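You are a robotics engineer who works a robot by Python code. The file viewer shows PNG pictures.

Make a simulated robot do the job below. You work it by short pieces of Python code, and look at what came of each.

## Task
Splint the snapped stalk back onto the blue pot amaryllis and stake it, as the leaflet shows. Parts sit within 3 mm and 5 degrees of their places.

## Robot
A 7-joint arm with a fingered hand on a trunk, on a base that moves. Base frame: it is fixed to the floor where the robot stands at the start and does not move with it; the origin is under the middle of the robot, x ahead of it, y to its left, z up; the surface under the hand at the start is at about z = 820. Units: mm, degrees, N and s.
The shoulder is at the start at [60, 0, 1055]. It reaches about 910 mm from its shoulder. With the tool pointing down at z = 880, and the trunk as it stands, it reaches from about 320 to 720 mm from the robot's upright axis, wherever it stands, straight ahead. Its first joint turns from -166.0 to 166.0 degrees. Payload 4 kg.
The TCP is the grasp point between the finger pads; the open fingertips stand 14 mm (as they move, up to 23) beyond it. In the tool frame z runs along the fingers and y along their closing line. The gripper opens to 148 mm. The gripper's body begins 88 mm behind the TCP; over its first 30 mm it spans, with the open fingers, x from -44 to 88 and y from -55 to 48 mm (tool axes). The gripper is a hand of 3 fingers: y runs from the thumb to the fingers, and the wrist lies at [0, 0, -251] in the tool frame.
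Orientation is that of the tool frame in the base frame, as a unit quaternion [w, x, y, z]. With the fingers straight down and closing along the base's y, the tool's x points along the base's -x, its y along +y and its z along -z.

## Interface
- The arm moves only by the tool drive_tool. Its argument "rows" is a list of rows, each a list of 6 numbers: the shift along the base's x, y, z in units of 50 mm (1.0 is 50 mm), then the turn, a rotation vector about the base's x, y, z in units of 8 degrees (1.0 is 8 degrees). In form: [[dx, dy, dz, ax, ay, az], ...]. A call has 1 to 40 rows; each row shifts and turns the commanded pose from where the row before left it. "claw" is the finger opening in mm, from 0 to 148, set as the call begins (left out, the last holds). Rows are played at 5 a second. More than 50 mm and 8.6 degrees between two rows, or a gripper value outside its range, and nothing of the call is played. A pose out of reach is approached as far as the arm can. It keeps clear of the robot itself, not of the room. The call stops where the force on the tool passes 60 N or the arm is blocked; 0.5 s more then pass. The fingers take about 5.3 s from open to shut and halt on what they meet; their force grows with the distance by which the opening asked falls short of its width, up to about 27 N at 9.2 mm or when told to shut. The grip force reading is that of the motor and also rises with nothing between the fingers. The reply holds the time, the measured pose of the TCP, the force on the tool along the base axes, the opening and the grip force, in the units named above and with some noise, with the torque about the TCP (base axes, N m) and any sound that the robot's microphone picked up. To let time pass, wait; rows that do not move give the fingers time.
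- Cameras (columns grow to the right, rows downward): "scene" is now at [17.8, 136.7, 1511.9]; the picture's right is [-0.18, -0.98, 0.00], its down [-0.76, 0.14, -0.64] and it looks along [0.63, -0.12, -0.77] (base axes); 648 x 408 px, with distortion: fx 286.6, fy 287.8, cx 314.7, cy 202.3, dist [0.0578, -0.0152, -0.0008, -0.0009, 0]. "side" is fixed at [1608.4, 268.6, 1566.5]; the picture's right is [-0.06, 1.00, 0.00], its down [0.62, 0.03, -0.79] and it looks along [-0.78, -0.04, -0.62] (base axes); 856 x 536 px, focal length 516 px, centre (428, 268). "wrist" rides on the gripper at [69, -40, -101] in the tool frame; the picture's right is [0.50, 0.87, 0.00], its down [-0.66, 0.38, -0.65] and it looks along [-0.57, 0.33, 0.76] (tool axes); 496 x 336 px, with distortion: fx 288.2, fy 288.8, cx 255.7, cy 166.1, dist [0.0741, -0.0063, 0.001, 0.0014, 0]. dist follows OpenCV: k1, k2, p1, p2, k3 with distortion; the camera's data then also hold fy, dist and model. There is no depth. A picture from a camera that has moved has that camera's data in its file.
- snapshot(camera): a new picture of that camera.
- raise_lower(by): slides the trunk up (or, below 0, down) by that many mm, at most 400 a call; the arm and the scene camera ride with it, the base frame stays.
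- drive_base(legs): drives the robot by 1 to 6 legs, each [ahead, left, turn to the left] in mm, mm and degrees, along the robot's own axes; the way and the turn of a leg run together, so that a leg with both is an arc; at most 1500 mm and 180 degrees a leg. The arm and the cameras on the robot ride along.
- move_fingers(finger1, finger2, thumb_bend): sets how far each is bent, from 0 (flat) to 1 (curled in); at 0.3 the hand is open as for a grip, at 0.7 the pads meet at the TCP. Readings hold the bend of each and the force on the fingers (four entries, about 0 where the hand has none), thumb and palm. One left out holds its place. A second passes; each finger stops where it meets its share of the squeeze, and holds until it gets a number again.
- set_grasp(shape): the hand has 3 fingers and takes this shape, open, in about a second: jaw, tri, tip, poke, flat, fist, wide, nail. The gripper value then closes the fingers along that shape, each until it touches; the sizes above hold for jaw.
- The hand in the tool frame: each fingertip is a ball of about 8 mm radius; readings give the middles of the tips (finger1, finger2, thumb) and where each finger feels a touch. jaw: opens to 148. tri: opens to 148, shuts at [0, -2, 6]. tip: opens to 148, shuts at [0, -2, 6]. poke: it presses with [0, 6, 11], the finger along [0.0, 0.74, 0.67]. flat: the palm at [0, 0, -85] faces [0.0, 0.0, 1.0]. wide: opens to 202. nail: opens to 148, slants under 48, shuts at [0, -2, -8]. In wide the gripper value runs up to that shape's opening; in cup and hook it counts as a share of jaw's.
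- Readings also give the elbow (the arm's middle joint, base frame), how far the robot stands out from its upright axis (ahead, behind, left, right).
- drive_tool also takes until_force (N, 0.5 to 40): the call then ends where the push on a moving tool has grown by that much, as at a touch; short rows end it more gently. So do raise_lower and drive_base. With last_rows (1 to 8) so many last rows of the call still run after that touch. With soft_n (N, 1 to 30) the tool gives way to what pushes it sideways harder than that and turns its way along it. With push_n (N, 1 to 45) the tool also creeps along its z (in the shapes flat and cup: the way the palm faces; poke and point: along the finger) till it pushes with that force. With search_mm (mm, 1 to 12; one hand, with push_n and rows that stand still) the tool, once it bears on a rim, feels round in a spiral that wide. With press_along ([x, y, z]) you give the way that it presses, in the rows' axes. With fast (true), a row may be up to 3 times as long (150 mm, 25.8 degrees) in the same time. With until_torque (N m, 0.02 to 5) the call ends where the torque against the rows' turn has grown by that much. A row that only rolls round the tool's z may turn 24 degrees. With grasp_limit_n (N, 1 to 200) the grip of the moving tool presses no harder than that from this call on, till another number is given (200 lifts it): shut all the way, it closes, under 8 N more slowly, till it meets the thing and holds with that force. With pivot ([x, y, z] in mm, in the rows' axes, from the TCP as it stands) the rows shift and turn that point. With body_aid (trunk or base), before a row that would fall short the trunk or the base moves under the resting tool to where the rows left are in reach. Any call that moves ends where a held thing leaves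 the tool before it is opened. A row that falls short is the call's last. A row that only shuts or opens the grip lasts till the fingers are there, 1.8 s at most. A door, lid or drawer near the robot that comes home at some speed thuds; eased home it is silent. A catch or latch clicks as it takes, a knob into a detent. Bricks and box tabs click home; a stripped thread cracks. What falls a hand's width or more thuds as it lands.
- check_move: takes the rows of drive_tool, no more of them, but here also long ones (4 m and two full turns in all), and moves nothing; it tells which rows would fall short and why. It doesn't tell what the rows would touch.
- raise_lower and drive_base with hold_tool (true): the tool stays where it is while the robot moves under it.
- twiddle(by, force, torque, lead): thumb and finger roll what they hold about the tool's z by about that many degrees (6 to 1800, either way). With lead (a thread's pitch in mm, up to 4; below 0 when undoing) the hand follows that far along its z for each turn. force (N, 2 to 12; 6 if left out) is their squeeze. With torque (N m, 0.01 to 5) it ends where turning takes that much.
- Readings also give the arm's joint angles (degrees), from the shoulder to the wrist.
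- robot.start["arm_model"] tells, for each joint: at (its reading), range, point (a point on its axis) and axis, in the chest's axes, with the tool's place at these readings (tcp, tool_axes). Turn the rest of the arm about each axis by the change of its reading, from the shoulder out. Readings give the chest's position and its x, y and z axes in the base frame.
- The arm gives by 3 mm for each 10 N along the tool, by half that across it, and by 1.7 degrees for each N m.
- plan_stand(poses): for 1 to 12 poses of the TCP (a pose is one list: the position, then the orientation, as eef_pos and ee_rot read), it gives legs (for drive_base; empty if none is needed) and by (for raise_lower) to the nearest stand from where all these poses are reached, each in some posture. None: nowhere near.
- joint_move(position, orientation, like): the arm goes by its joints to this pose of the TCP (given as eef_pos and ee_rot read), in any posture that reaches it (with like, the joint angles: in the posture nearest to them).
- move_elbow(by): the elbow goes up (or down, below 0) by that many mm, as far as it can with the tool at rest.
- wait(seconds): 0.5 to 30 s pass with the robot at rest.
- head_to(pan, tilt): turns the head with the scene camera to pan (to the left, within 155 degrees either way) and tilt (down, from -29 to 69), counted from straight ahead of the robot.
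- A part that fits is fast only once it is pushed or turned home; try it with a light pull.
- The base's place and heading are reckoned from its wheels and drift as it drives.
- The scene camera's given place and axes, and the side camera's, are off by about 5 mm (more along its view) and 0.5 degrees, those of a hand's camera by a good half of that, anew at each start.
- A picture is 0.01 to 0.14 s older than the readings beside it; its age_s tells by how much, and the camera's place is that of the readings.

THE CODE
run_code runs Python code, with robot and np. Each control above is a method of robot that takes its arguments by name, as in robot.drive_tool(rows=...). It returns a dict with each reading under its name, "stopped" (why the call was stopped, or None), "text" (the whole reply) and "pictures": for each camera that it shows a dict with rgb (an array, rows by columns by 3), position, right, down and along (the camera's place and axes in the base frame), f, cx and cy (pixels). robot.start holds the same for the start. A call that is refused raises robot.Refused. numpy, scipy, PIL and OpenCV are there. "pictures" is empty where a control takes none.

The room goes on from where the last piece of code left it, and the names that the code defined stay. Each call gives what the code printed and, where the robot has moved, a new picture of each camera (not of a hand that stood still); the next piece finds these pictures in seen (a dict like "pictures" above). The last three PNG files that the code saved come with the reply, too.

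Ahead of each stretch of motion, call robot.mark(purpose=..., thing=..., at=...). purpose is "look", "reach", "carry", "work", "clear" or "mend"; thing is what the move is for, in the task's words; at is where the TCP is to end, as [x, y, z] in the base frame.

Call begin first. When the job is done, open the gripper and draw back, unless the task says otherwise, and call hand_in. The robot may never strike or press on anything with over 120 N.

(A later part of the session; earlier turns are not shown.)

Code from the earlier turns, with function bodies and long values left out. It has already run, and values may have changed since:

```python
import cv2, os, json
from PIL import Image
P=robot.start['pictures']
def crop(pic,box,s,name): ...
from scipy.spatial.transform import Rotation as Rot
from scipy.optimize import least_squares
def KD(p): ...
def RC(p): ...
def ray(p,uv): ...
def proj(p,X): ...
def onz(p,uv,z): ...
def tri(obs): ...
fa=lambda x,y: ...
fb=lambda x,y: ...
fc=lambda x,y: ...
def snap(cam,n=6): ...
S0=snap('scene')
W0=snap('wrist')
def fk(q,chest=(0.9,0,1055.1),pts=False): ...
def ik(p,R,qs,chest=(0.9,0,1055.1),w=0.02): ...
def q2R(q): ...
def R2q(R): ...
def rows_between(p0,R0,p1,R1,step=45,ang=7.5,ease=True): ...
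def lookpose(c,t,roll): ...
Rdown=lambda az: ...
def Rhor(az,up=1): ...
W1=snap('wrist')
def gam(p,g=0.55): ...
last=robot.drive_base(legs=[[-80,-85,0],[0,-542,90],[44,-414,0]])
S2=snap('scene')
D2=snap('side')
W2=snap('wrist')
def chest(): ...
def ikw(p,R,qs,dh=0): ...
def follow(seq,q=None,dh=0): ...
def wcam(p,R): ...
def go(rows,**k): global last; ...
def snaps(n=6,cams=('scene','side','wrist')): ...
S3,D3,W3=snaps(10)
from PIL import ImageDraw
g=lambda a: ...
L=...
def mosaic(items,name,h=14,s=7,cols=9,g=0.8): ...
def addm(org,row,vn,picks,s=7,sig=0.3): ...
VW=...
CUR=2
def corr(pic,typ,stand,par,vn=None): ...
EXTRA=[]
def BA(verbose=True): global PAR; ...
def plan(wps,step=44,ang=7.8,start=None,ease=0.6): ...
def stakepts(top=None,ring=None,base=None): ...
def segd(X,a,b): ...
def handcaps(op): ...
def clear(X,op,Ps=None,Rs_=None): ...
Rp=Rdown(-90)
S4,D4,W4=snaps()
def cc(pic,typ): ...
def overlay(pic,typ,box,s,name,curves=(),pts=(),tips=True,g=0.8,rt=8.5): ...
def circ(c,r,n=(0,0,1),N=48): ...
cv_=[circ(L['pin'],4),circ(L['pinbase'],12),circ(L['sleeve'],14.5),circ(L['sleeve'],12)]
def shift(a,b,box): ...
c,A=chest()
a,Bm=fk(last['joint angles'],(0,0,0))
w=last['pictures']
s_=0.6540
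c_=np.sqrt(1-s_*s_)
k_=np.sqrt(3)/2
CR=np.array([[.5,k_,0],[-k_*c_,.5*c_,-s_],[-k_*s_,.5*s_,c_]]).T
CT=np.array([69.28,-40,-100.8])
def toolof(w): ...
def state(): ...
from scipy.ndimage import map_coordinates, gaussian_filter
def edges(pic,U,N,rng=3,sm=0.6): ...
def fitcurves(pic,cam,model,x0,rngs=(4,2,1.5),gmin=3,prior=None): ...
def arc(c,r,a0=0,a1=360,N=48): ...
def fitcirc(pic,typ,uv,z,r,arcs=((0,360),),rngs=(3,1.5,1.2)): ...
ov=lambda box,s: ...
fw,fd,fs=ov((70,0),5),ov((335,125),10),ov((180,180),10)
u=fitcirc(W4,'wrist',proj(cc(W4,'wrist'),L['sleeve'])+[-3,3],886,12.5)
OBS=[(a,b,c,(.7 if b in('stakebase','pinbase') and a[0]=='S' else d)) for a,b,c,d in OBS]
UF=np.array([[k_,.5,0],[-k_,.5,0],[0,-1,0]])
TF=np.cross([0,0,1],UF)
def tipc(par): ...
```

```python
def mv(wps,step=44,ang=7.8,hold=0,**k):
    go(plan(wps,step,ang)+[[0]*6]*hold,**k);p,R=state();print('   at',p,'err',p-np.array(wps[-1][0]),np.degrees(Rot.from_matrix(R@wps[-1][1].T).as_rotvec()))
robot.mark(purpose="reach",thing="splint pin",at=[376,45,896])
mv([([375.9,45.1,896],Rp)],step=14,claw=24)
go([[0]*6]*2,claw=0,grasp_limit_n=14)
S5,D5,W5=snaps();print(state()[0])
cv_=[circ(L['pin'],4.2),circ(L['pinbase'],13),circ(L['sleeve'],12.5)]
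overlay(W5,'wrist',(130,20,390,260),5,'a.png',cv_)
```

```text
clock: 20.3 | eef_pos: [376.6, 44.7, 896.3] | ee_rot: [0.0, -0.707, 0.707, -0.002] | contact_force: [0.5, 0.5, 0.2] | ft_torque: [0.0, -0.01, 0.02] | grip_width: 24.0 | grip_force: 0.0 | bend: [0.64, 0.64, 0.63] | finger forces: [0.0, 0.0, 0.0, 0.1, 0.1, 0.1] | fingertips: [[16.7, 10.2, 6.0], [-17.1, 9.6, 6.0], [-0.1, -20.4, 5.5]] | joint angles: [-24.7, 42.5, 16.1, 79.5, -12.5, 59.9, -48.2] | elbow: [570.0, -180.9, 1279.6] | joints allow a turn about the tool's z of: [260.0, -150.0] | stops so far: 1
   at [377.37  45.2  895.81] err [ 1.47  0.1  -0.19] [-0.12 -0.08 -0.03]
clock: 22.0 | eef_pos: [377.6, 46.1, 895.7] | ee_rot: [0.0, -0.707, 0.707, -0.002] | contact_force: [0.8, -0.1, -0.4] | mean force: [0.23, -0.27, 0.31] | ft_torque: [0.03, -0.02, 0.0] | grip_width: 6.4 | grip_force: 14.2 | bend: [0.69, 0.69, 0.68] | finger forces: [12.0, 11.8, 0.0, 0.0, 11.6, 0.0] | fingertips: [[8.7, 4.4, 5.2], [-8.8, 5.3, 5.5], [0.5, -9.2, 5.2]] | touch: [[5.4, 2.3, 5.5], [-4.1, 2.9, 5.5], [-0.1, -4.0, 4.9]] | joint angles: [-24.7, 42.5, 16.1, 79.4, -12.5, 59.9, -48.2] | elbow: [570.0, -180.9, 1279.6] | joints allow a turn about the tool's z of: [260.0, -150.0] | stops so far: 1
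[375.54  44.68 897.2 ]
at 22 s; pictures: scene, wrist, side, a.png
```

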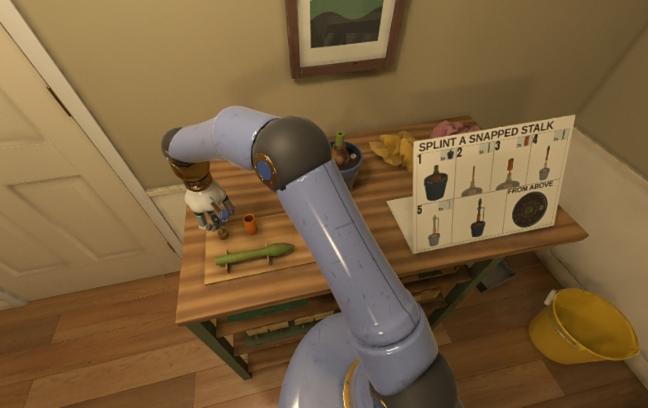

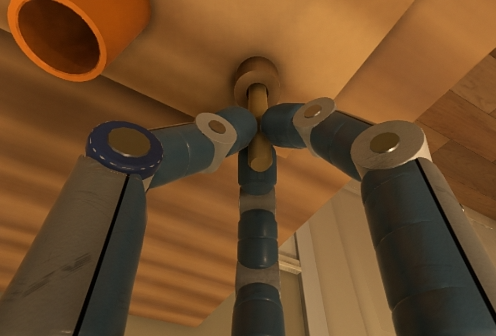

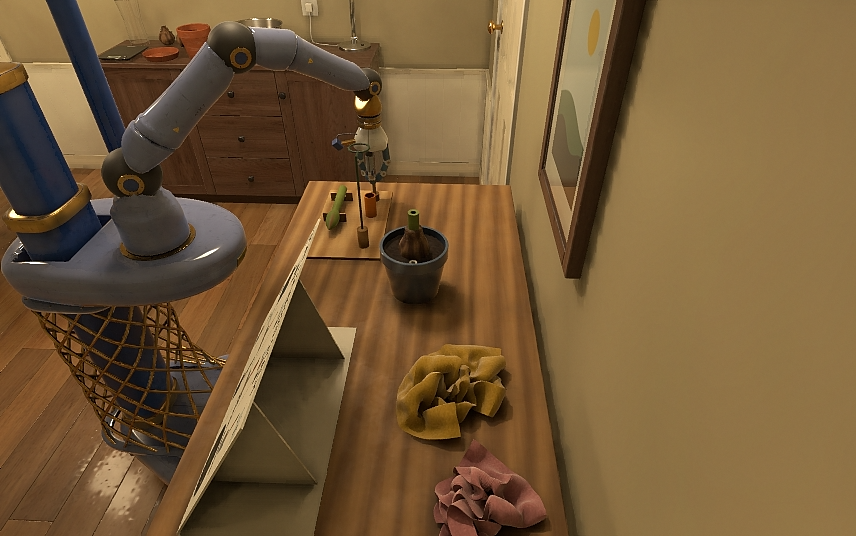

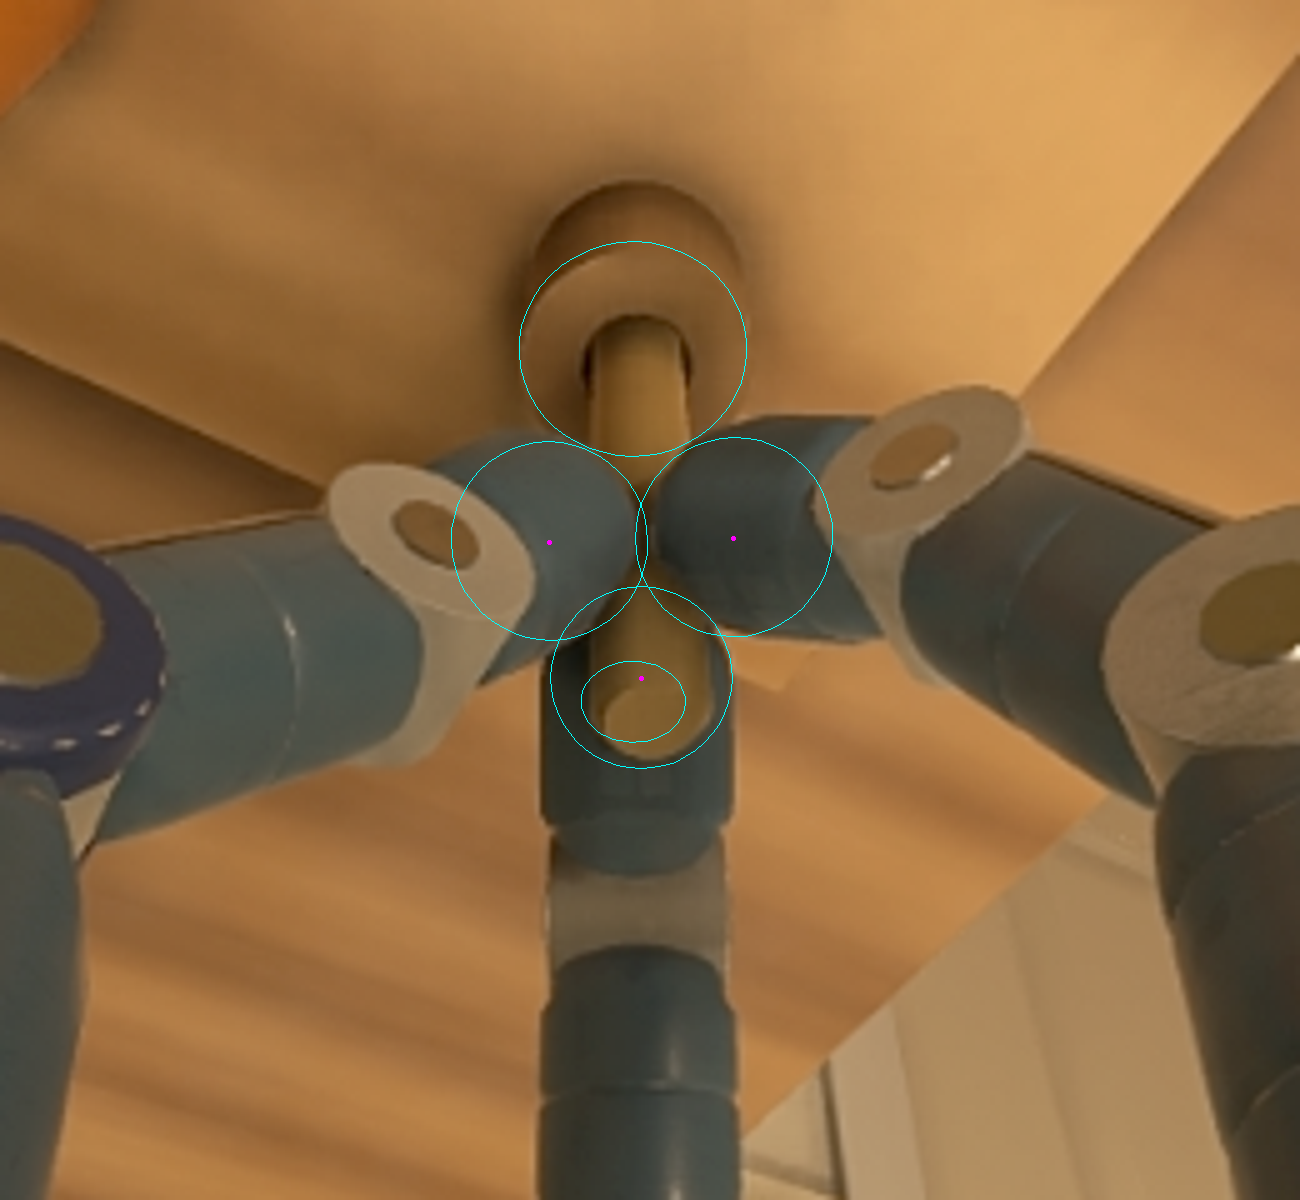

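```python
def fkw(r=None):
    r=r or last;c,A=np.array(r['chest position']),np.array(r['chest axes']).T;a,Bm=fk(r['joint angles'],(0,0,0));return c+A@a,A@Bm
def state(v=False):
    a=toolof(robot.snapshot(camera='wrist')['pictures']['wrist']);b=(np.array(last['eef_pos']),q2R(last['ee_rot']));c=fkw()
    if v: print('cam',a[0],'eef',b[0],'fk',c[0])
    return (a[0]+b[0]+c[0])/3,Rot.from_matrix([a[1],b[1],c[1]]).mean().as_matrix()
def snaps(n=6):
    out=[snap(c,n) for c in('scene','side','wrist')];p,R=state(True)
    for q in out: q['tcp'],q['R']=p,R;q['tips']=np.array(last['fingertips']);q['rd']={k:v for k,v in last.items() if k!='pictures'}
    Rc=R@CR;out[2].update(position=p+R@CT,right=Rc[:,0],down=Rc[:,1],along=Rc[:,2])
    return out
S5,D5,W5=snaps()
robot.mark(purpose="carry",thing="splint pin",at=[743,183,1050])
last=robot.raise_lower(by=100);print(last['text'])
wp=[([430,110,1105],Rp),([630,175,1135],Rp),([743,183,1101],Rp)]
rows=plan(wp);print(clear(stakepts(),8),[round(min(segd(stakepts(),p,p-[0,0,70]))) for p in plan.P])
ck=robot.check_move(rows=rows)['text'];print(ck)
if ck.startswith('every') and last['grip_force']>8:
    mv(wp)
S6,D6,W6=snaps()
cv_=[circ(L['stump'],4.8),circ(L['stump'],11),circ(L['socket'],7.5),circ(W6['tcp']+W6['R']@[0,0,68],4.5)]
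overlay(W6,'wrist',(150,0,350,190),7,'a.png',cv_,tips=False)
overlay(D6,'side',(380,140,450,240),10,'b.png',cv_)
u=proj(S6,L['stump']).astype(int);overlay(S6,'scene',(u[0]-35,u[1]-60,u[0]+35,u[1]+40),10,'c.png',cv_)
```

```text
cam [375.54  44.68 897.2 ] eef [377.6  46.1 895.7] fk [377.36  46.47 897.39]
clock: 23.8
eef_pos: [376.6, 44.8, 996.7]
ee_rot: [0.0, -0.707, 0.707, -0.002]
contact_force: [-0.1, 0.3, -0.7]
ft_torque: [0.0, 0.02, -0.04]
grip_width: 6.4
grip_force: 14.0
shape: jaw
bend: [0.69, 0.69, 0.68]
finger forces: [12.1, 12.2, 0.0, 0.1, 11.8, 0.0]
fingertips: [[9.5, 6.4, 5.3], [-8.8, 5.3, 5.5], [0.5, -9.2, 5.2]]
touch: [[5.2, 3.8, 5.0], [-4.7, 3.0, 4.2], [-1.0, -3.8, 5.2]]
joint angles: [-24.5, 42.6, 16.5, 79.4, -12.9, 60.0, -48.0]
elbow: [570.2, -182.5, 1381.1]
trunk travel left (down, up): [-590.0, 0.0]
robot x, y, heading: [678.3, -470.8, 88.5]
stands out: [564.0, 332.0, 368.0, 305.0]
chest position: [677.2, -471.4, 1154.4]
chest axes: [[0.0249, 0.9997, 0.0], [-0.9997, 0.0249, -0.0001], [-0.0001, 0.0, 1.0]]
head pan, tilt: [-10.5, 50.2]
stops so far: 1
[ 84.  76.  79.  88.  88.  88.  87.  95. 111. 128. 141. 153. 161.] [160, 145, 129, 116, 103, 90, 84, 96, 119, 143, 167, 190, 202]
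every row is in reach
fingertips at the last pose, as now bent (base frame): [[738.0, 174.0, 1096.0], [739.0, 192.0, 1096.0], [753.0, 183.0, 1096.0]]
clock: 26.5 | eef_pos: [742.2, 183.0, 1100.4] | ee_rot: [-0.002, -0.707, 0.707, 0.001] | contact_force: [0.8, 0.2, 0.3] | ft_torque: [-0.02, -0.02, 0.01] | grip_width: 6.4 | grip_force: 14.2 | bend: [0.69, 0.69, 0.68] | finger forces: [12.5, 12.5, 0.0, 0.1, 11.6, 0.1] | fingertips: [[9.2, 5.1, 5.7], [-8.8, 5.3, 5.5], [0.5, -9.2, 5.2]] | touch: [[5.2, 2.6, 4.9], [-4.5, 3.6, 5.5], [-1.3, -4.6, 5.2]] | joint angles: [11.3, 47.3, 14.7, 51.0, -10.6, 82.8, -91.2] | elbow: [729.3, -145.4, 1353.4] | joints allow a turn about the tool's z of: [280.0, -90.0] | stops so far: 1
   at [ 742.37  181.76 1100.48] err [-0.63 -1.24 -0.52] [-0.06  0.25 -0.08]
cam [ 742.32  181.96 1099.9 ] eef [ 742.2  183.  1100.4] fk [ 742.61  180.32 1101.15]
at 27 s; pictures: scene, wrist, side, a.png, b.png, c.png
```

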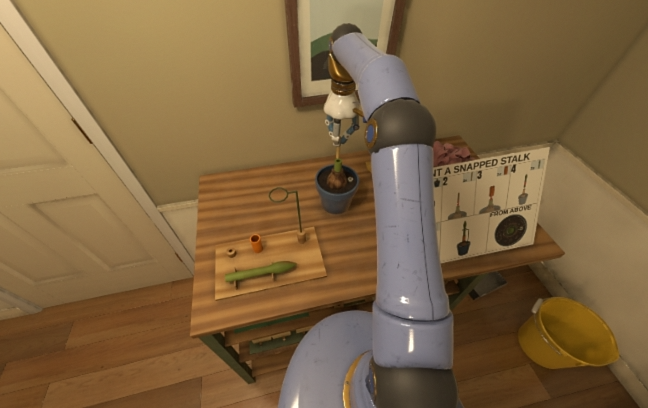

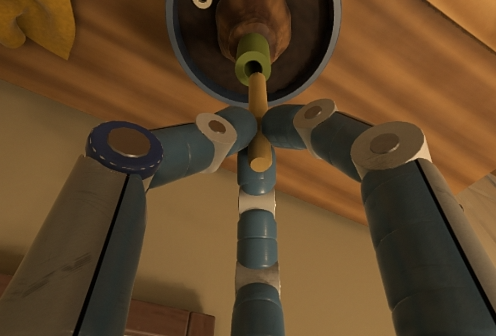

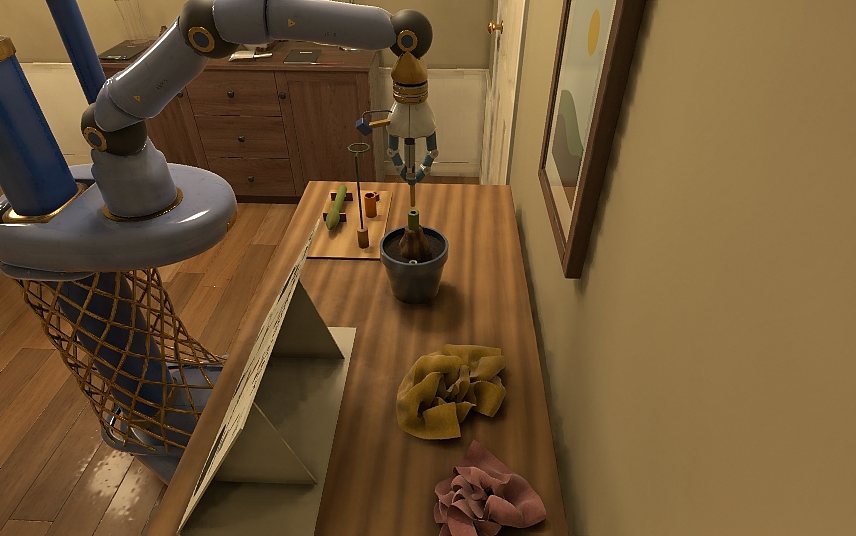

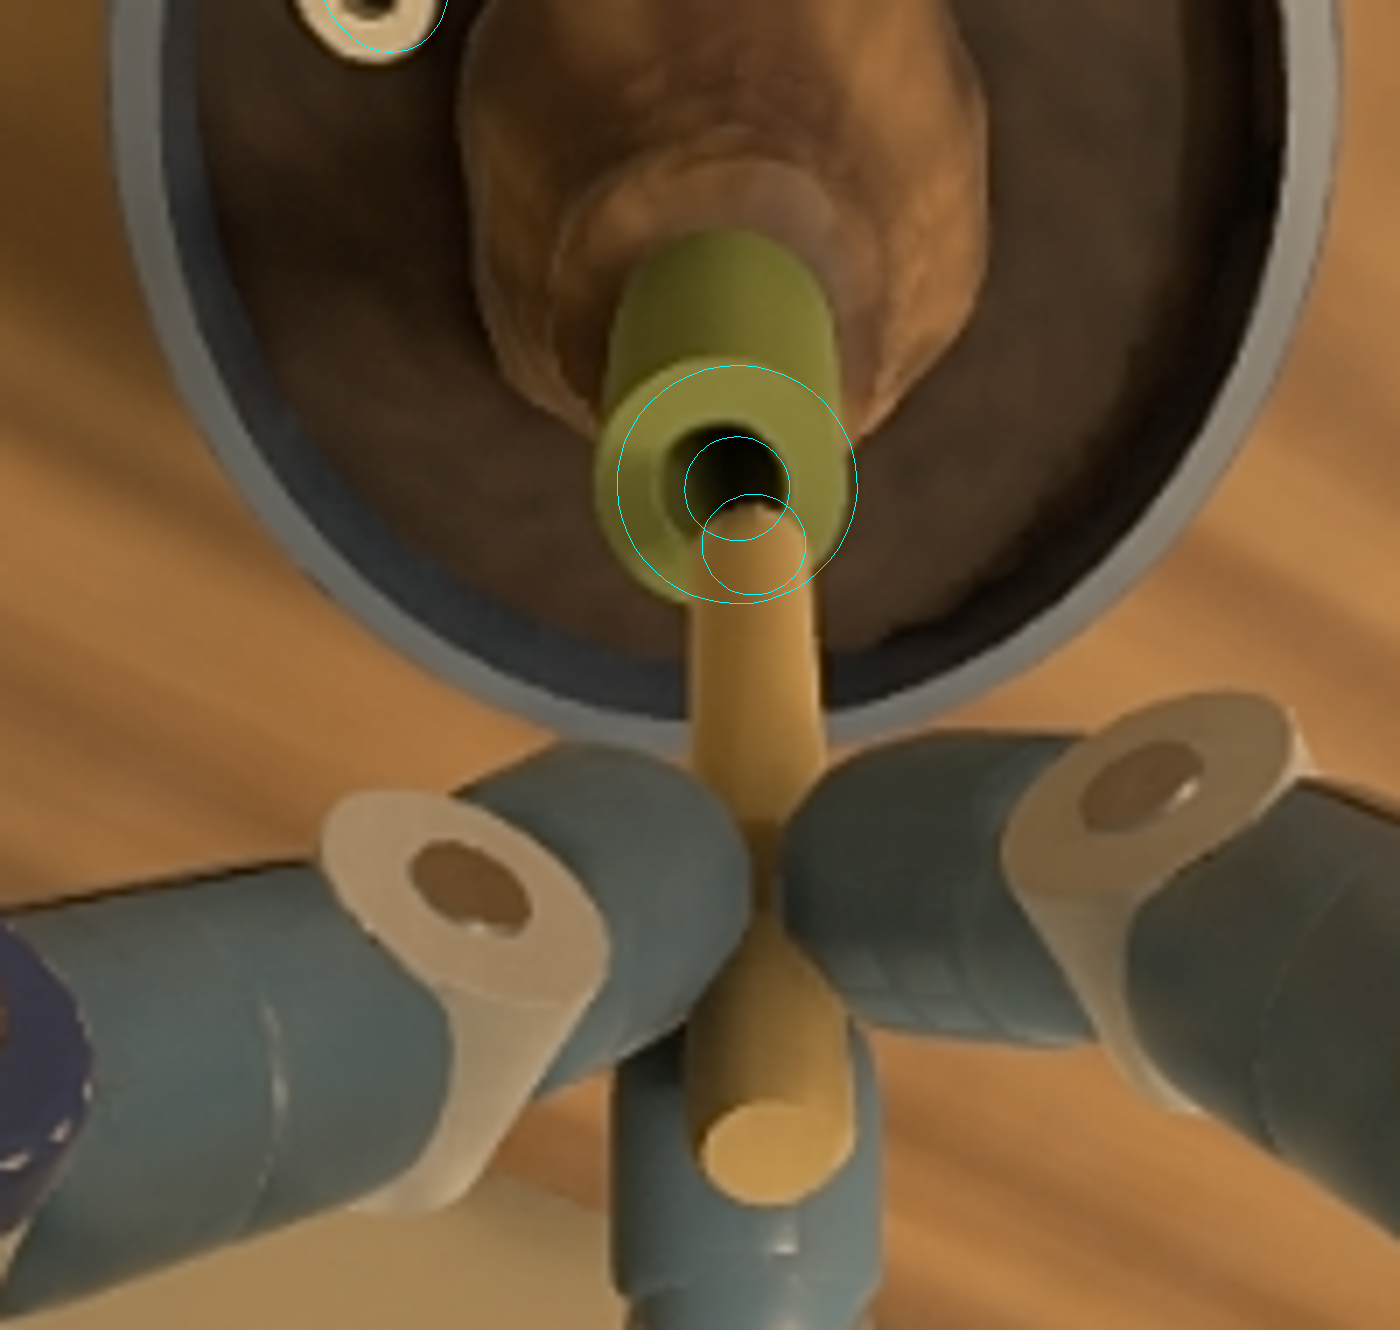

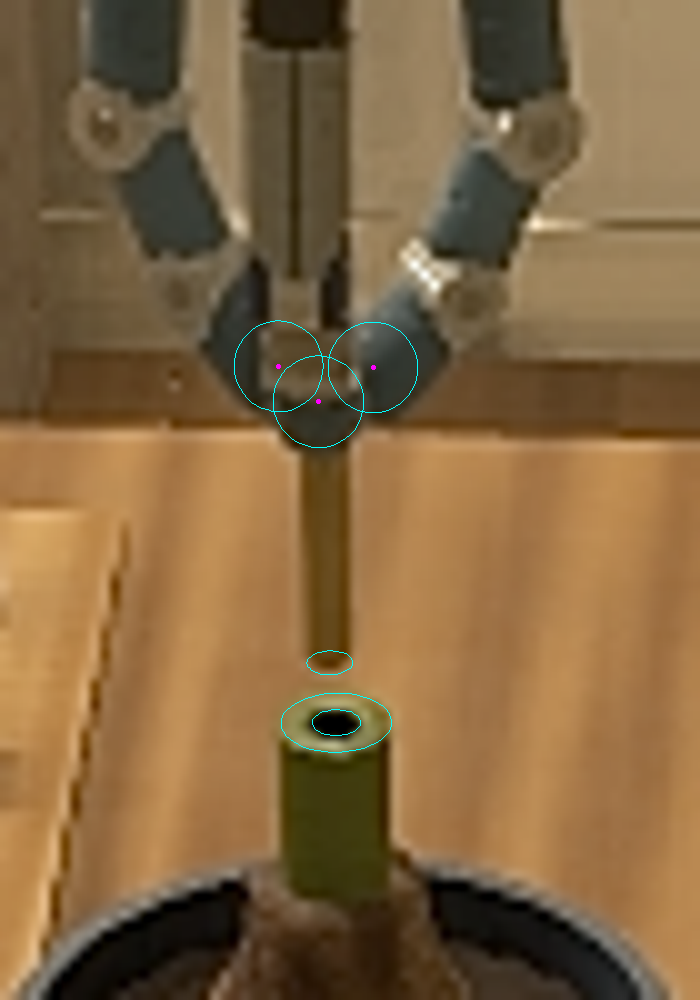

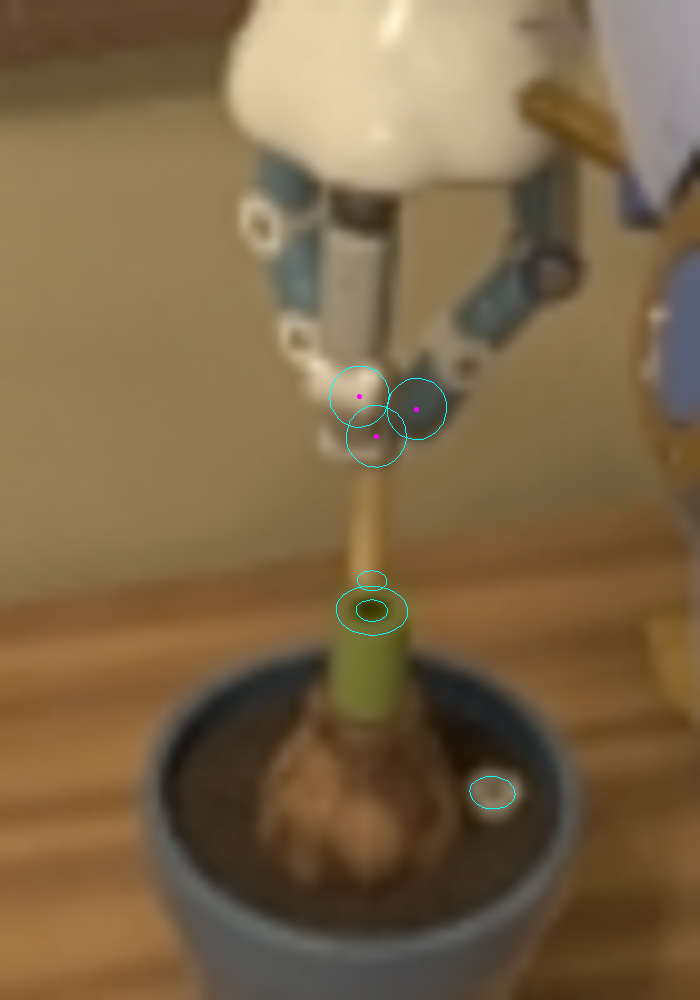

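```python
def sil(cam,a,b,r,t0=0,t1=1,N=20):
    a=np.array(a,float);b=np.array(b,float);u=(b-a)/np.linalg.norm(b-a);v=cam['position']-a;v-=u*(v@u);D=np.linalg.norm(v);v/=D;w=np.cross(u,v);k=r/D
    return [np.linspace(a+(b-a)*t0,a+(b-a)*t1,N)+r*(k*v+s*np.sqrt(1-k*k)*w) for s in(1,-1)]
def fitmulti(views,x0,rngs=(3,1.5,1.2),gmin=3,prior=None):
    x=np.array(x0,float)
    def UN(cam,model,x):
        Us=[proj(cam,c).reshape(-1,2) for c in model(cam,x)];T=np.concatenate([np.gradient(u,axis=0) for u in Us]);T/=np.linalg.norm(T,axis=1)[:,None]
        return np.concatenate(Us),np.c_[T[:,1],-T[:,0]]
    for rg in rngs:
        dat=[]
        for v in views:
            cam,model=v[:2];U,N=UN(cam,model,x);E,g=edges(cam,U,N,min(rg,v[2]) if len(v)>2 else rg);dat.append((cam,model,N,E,g>gmin))
        rr=lambda x:[((UN(c,m,x)[0]-E)*N).sum(1)[ok] for c,m,N,E,ok in dat]
        s=least_squares(lambda x:np.r_[np.concatenate(rr(x)),prior(x) if prior else []],x,loss='cauchy',f_scale=.3);x=s.x
    print('fit',x,[(round(float(np.median(abs(r))),2),round(d[4].mean(),2)) for r,d in zip(rr(x),dat)]);return x
cw,cd,cs=cc(W6,'wrist'),cc(D6,'side'),cc(S6,'scene');z=W6['tcp'][2]
pm=lambda t0,t1:(lambda cam,x:sil(cam,[x[0],x[1],z+10],[x[2],x[3],z-68],x[4],t0,t1))
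xp=fitmulti([(cw,pm(.02,.1)),(cw,pm(.55,.95)),(cd,pm(.45,.95),1.2)],[742.3,181.7,742,181.6,4.8])
sm=lambda cam,x:[arc(x[:3],x[3],150,450),arc(x[:3],x[4],190,410)]
sm2=lambda cam,x:[arc(x[:3],x[3])]+sil(cam,x[:3],x[:3]-[0,0,28],x[3],.1,1)
xs=fitmulti([(cw,sm),(cd,sm2,1.2)],[744.3,183,1019.3,11.3,5.5])
print('offset',xs[:2]-xp[2:4])
overlay(W6,'wrist',(220,20,300,180),8,'a.png',sm(cw,xs)+pm(0,1)(cw,xp),tips=False)
```

```text
fit [741.68 181.36 742.66 181.39   4.95] [(0.17, np.float64(1.0)), (0.08, np.float64(0.98)), (0.09, np.float64(1.0))]
fit [ 744.62  182.96 1020.48   11.45    5.8 ] [(0.09, np.float64(0.95)), (0.29, np.float64(0.78))]
offset [1.96 1.57]
at 27 s; pictures: a.png
```

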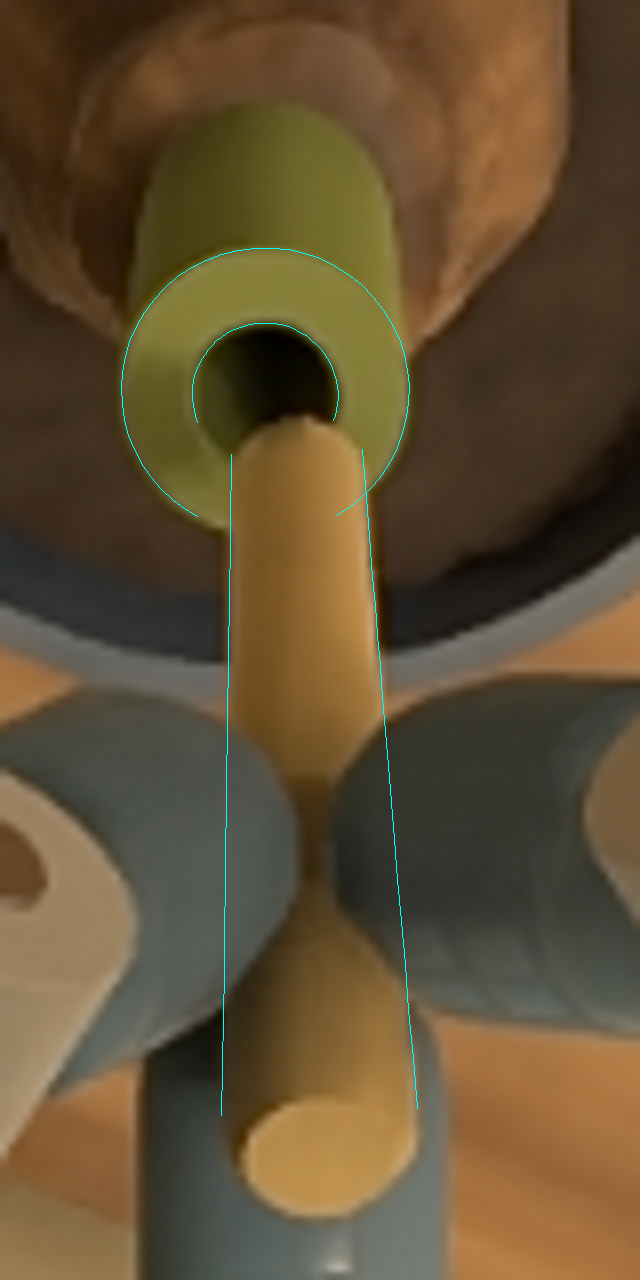

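```python
def sh(dx=0,dy=0,dz=0,ax=0,ay=0,az=0): return [dx/50,dy/50,dz/50,ax/8,ay/8,az/8]
robot.mark(purpose="carry",thing="splint pin",at=[744.5,183.3,1048])
go([sh(2.0,1.55,-4)]+[sh(dz=-3)]*5+[sh(0.04,0,-3.5)]*11,until_force=4)
S7,D7,W7=snaps()
overlay(W7,'wrist',(150,20,350,200),6,'a.png',sm(cw,xs),tips=False)
overlay(D7,'side',(380,160,450,250),10,'b.png',sm(cw,xs))
```

```text
clock: 28.4 | eef_pos: [746.9, 183.8, 1085.8] | ee_rot: [-0.001, -0.707, 0.707, 0.0] | contact_force: [-0.2, 1.1, 1.6] | ft_torque: [0.01, -0.01, -0.02] | grip_width: 7.1 | grip_force: 13.5 | bend: [0.69, 0.69, 0.68] | finger forces: [13.8, 13.8, 0.0, 0.0, 12.7, 0.1] | fingertips: [[9.2, 5.1, 5.7], [-8.8, 5.3, 5.5], [0.5, -9.2, 5.2]] | touch: [[4.8, 2.9, 5.4], [-3.9, 2.6, 5.4], [-1.2, -3.4, 4.9]] | joint angles: [11.5, 48.4, 14.5, 51.5, -10.8, 81.3, -91.4] | elbow: [729.5, -139.8, 1353.5] | joints allow a turn about the tool's z of: [280.0, -90.0] | stops so far: 1 | stopped in row 7: the force on the tool changed by as much as was asked; the commanded pose now lies on the row's line, as far along as the tool got
cam [ 745.95  184.35 1086.98] eef [ 746.9  183.8 1085.8] fk [ 746.32  183.   1086.77]
at 28 s; pictures: scene, wrist, side, a.png, b.png
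```

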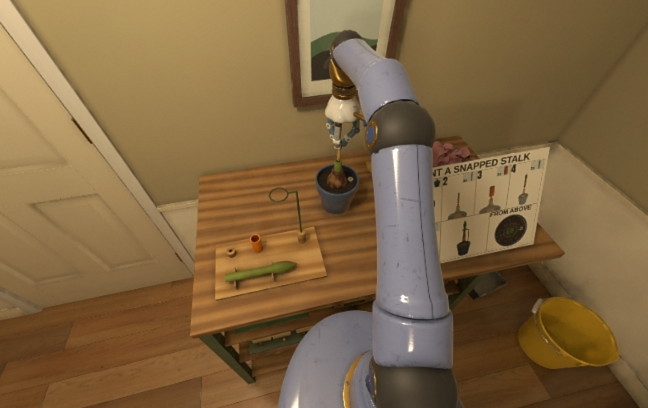

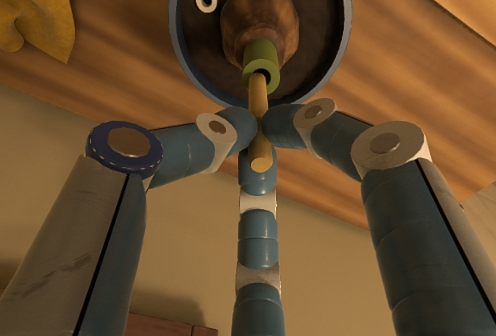

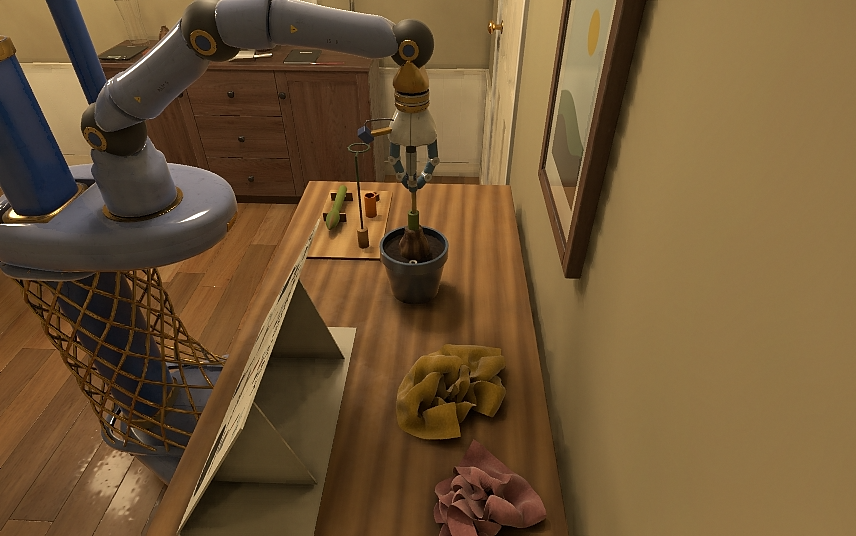

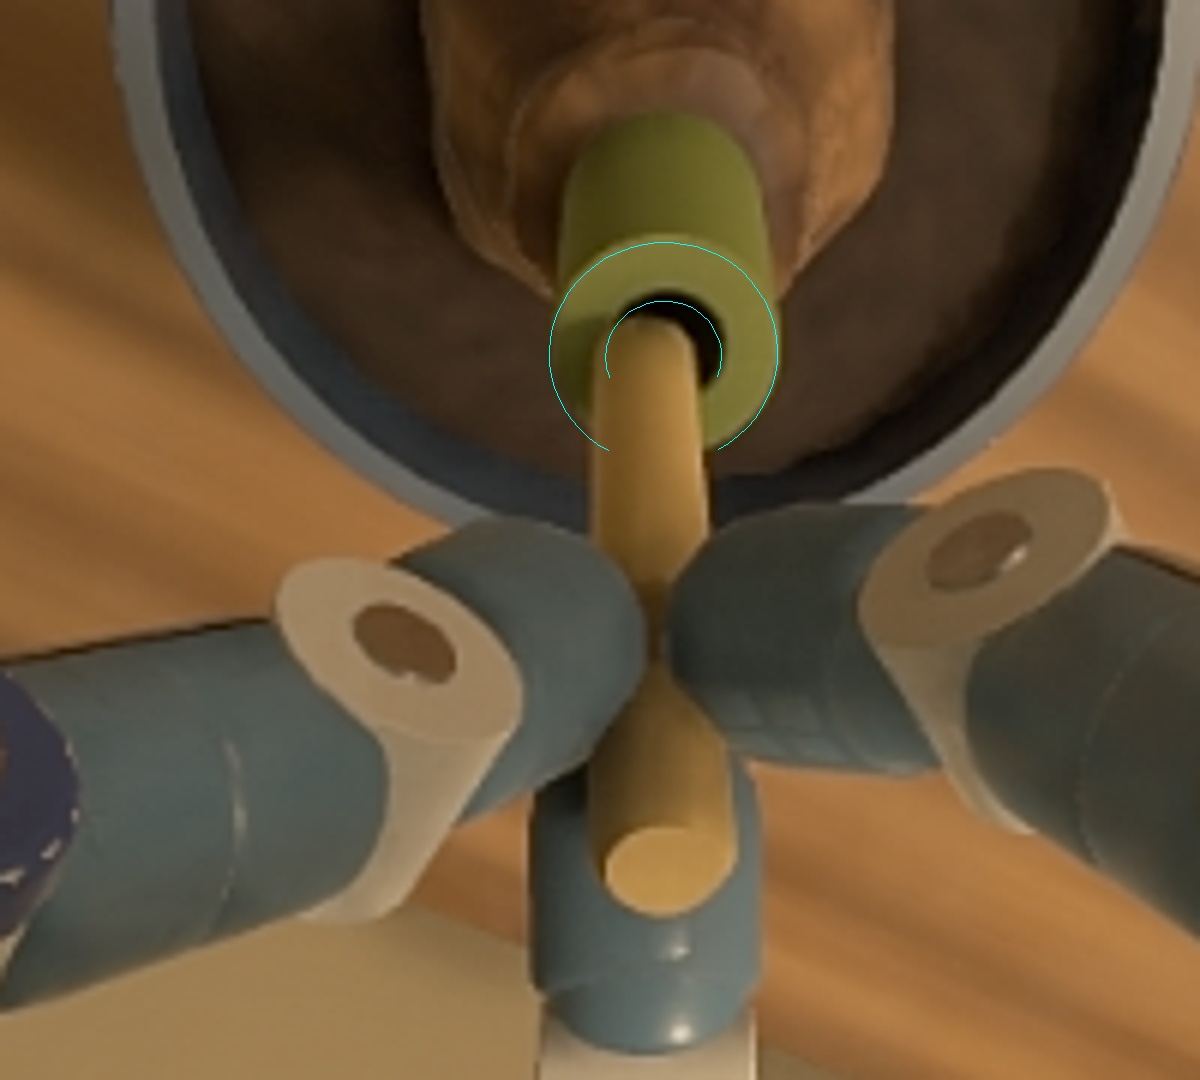

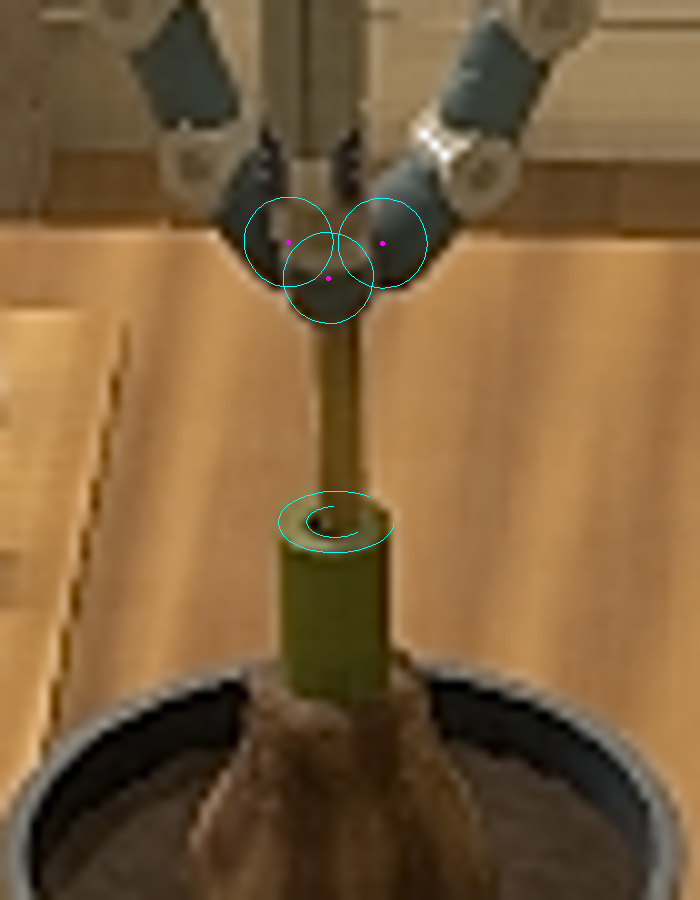

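```python
def pinfit(W,D,t1=.9,xs0=None):
    cw,cd=cc(W,'wrist'),cc(D,'side');t=W['tcp'];z=t[2]
    pm=lambda t0,t1:(lambda cam,x:sil(cam,[x[0],x[1],z+10],[x[2],x[3],z-68],4.95,t0,t1))
    xp=fitmulti([(cw,pm(.02,.1)),(cw,pm(.55,t1)),(cd,pm(.45,t1),1.2)],[t[0]-.5,t[1],t[0],t[1]])
    sm=lambda cam,x:[arc(x[:3],11.45,160,440),arc(x[:3],5.8,200,350)]
    sm2=lambda cam,x:[arc(x[:3],11.45,-100,100)]+sil(cam,x[:3],x[:3]-[0,0,28],11.2,.1,1)
    xs=fitmulti([(cw,sm),(cd,sm2,1.2)],[744.6,183,1020.4])
    print('offset',xs[:2]-xp[2:4]);return xs[:2]-xp[2:4]
o=pinfit(W7,D7)
if np.linalg.norm(o)<3.5:
    go([sh(o[0]/2,o[1]/2,0.3),sh(o[0]/2,o[1]/2,-0.3)])
    S8,D8,W8=snaps();o=pinfit(W8,D8)
    overlay(W8,'wrist',(200,30,320,190),6,'a.png',tips=False)
```

```text
fit [746.16 182.35 745.99 184.63] [(0.09, np.float64(0.92)), (0.19, np.float64(1.0)), (0.3, np.float64(1.0))]
fit [ 744.66  182.18 1019.79] [(0.18, np.float64(0.99)), (0.18, np.float64(0.98))]
offset [-1.32 -2.44]
clock: 29.1 | eef_pos: [744.4, 183.1, 1086.1] | ee_rot: [-0.001, -0.707, 0.707, 0.0] | contact_force: [-0.4, 0.4, 0.4] | ft_torque: [-0.03, 0.01, -0.01] | grip_width: 6.8 | grip_force: 14.0 | bend: [0.69, 0.69, 0.68] | finger forces: [12.6, 12.5, 0.0, 0.0, 12.5, 0.0] | fingertips: [[9.2, 5.1, 5.7], [-8.8, 5.3, 5.5], [0.5, -9.2, 5.2]] | touch: [[3.3, 3.3, 4.7], [-4.1, 3.9, 4.7], [-0.8, -3.0, 5.1]] | joint angles: [11.5, 47.8, 14.5, 52.8, -10.7, 80.6, -91.2] | elbow: [731.2, -144.0, 1355.8] | joints allow a turn about the tool's z of: [280.0, -90.0] | stops so far: 1
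cam [ 743.96  182.   1085.84] eef [ 744.4  183.1 1086.1] fk [ 744.42  181.18 1085.6 ]
fit [743.36 181.93 744.   183.07] [(0.06, np.float64(1.0)), (0.19, np.float64(0.95)), (0.08, np.float64(1.0))]
fit [ 743.94  182.16 1019.46] [(0.19, np.float64(0.93)), (0.17, np.float64(0.97))]
offset [-0.05 -0.91]
at 29 s; pictures: scene, wrist, side, a.png
```

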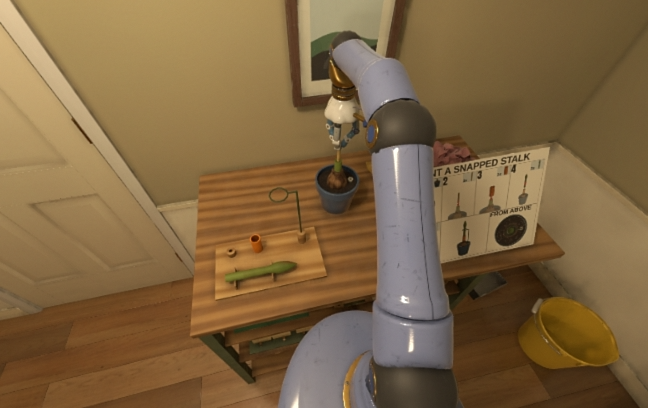

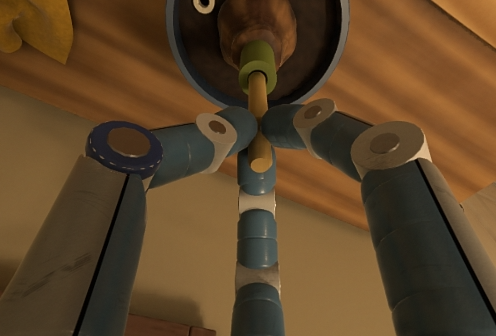

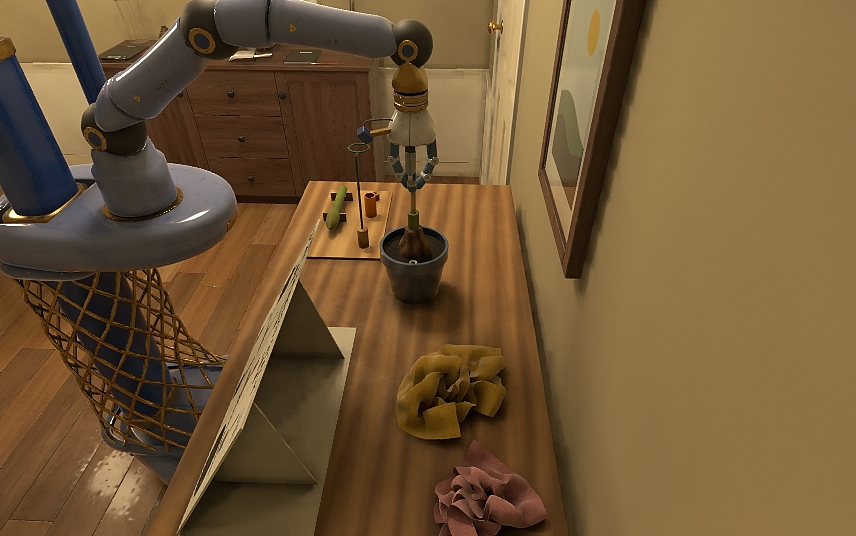

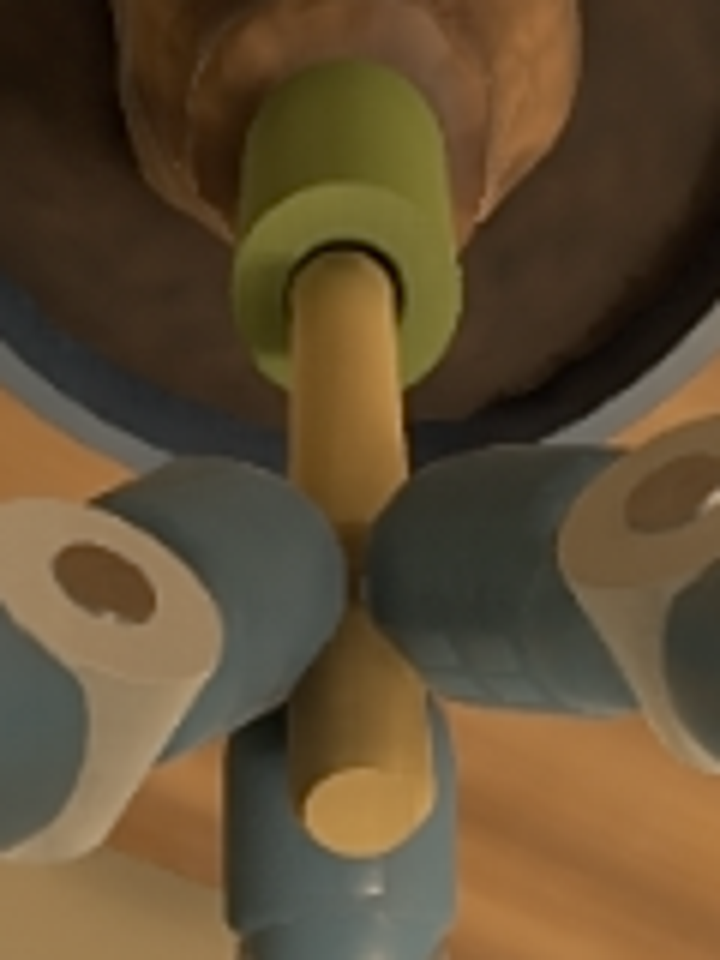

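```python
go([sh(-.1,-.5,-2)]+[sh(dz=-3)]*15,until_force=5)
S9,D9,W9=snaps()
overlay(W9,'wrist',(190,30,330,190),6,'a.png',tips=False)
overlay(D9,'side',(380,160,450,250),10,'b.png',tips=False)
```

```text
clock: 32.5 | eef_pos: [744.8, 180.6, 1052.8] | ee_rot: [0.0, -0.707, 0.707, 0.001] | contact_force: [0.3, 1.2, 0.9] | ft_torque: [0.01, 0.02, 0.02] | grip_width: 7.1 | grip_force: 13.5 | bend: [0.69, 0.69, 0.68] | finger forces: [13.2, 14.1, 0.1, 0.0, 12.9, 0.0] | fingertips: [[8.1, 5.6, 4.3], [-8.8, 5.3, 5.5], [0.5, -9.2, 5.2]] | touch: [[4.0, 3.3, 4.3], [-5.0, 3.7, 4.1], [-0.8, -4.4, 4.6]] | joint angles: [11.9, 48.4, 14.4, 57.6, -10.9, 75.2, -90.8] | elbow: [733.4, -138.8, 1348.7] | joints allow a turn about the tool's z of: [290.0, -90.0] | stops so far: 1 | stopped in row 15: the force on the tool changed by as much as was asked; the commanded pose now lies on the row's line, as far along as the tool got
cam [ 743.59  182.05 1053.23] eef [ 744.8  180.6 1052.8] fk [ 744.04  180.04 1052.74]
at 33 s; pictures: scene, wrist, side, a.png, b.png
```

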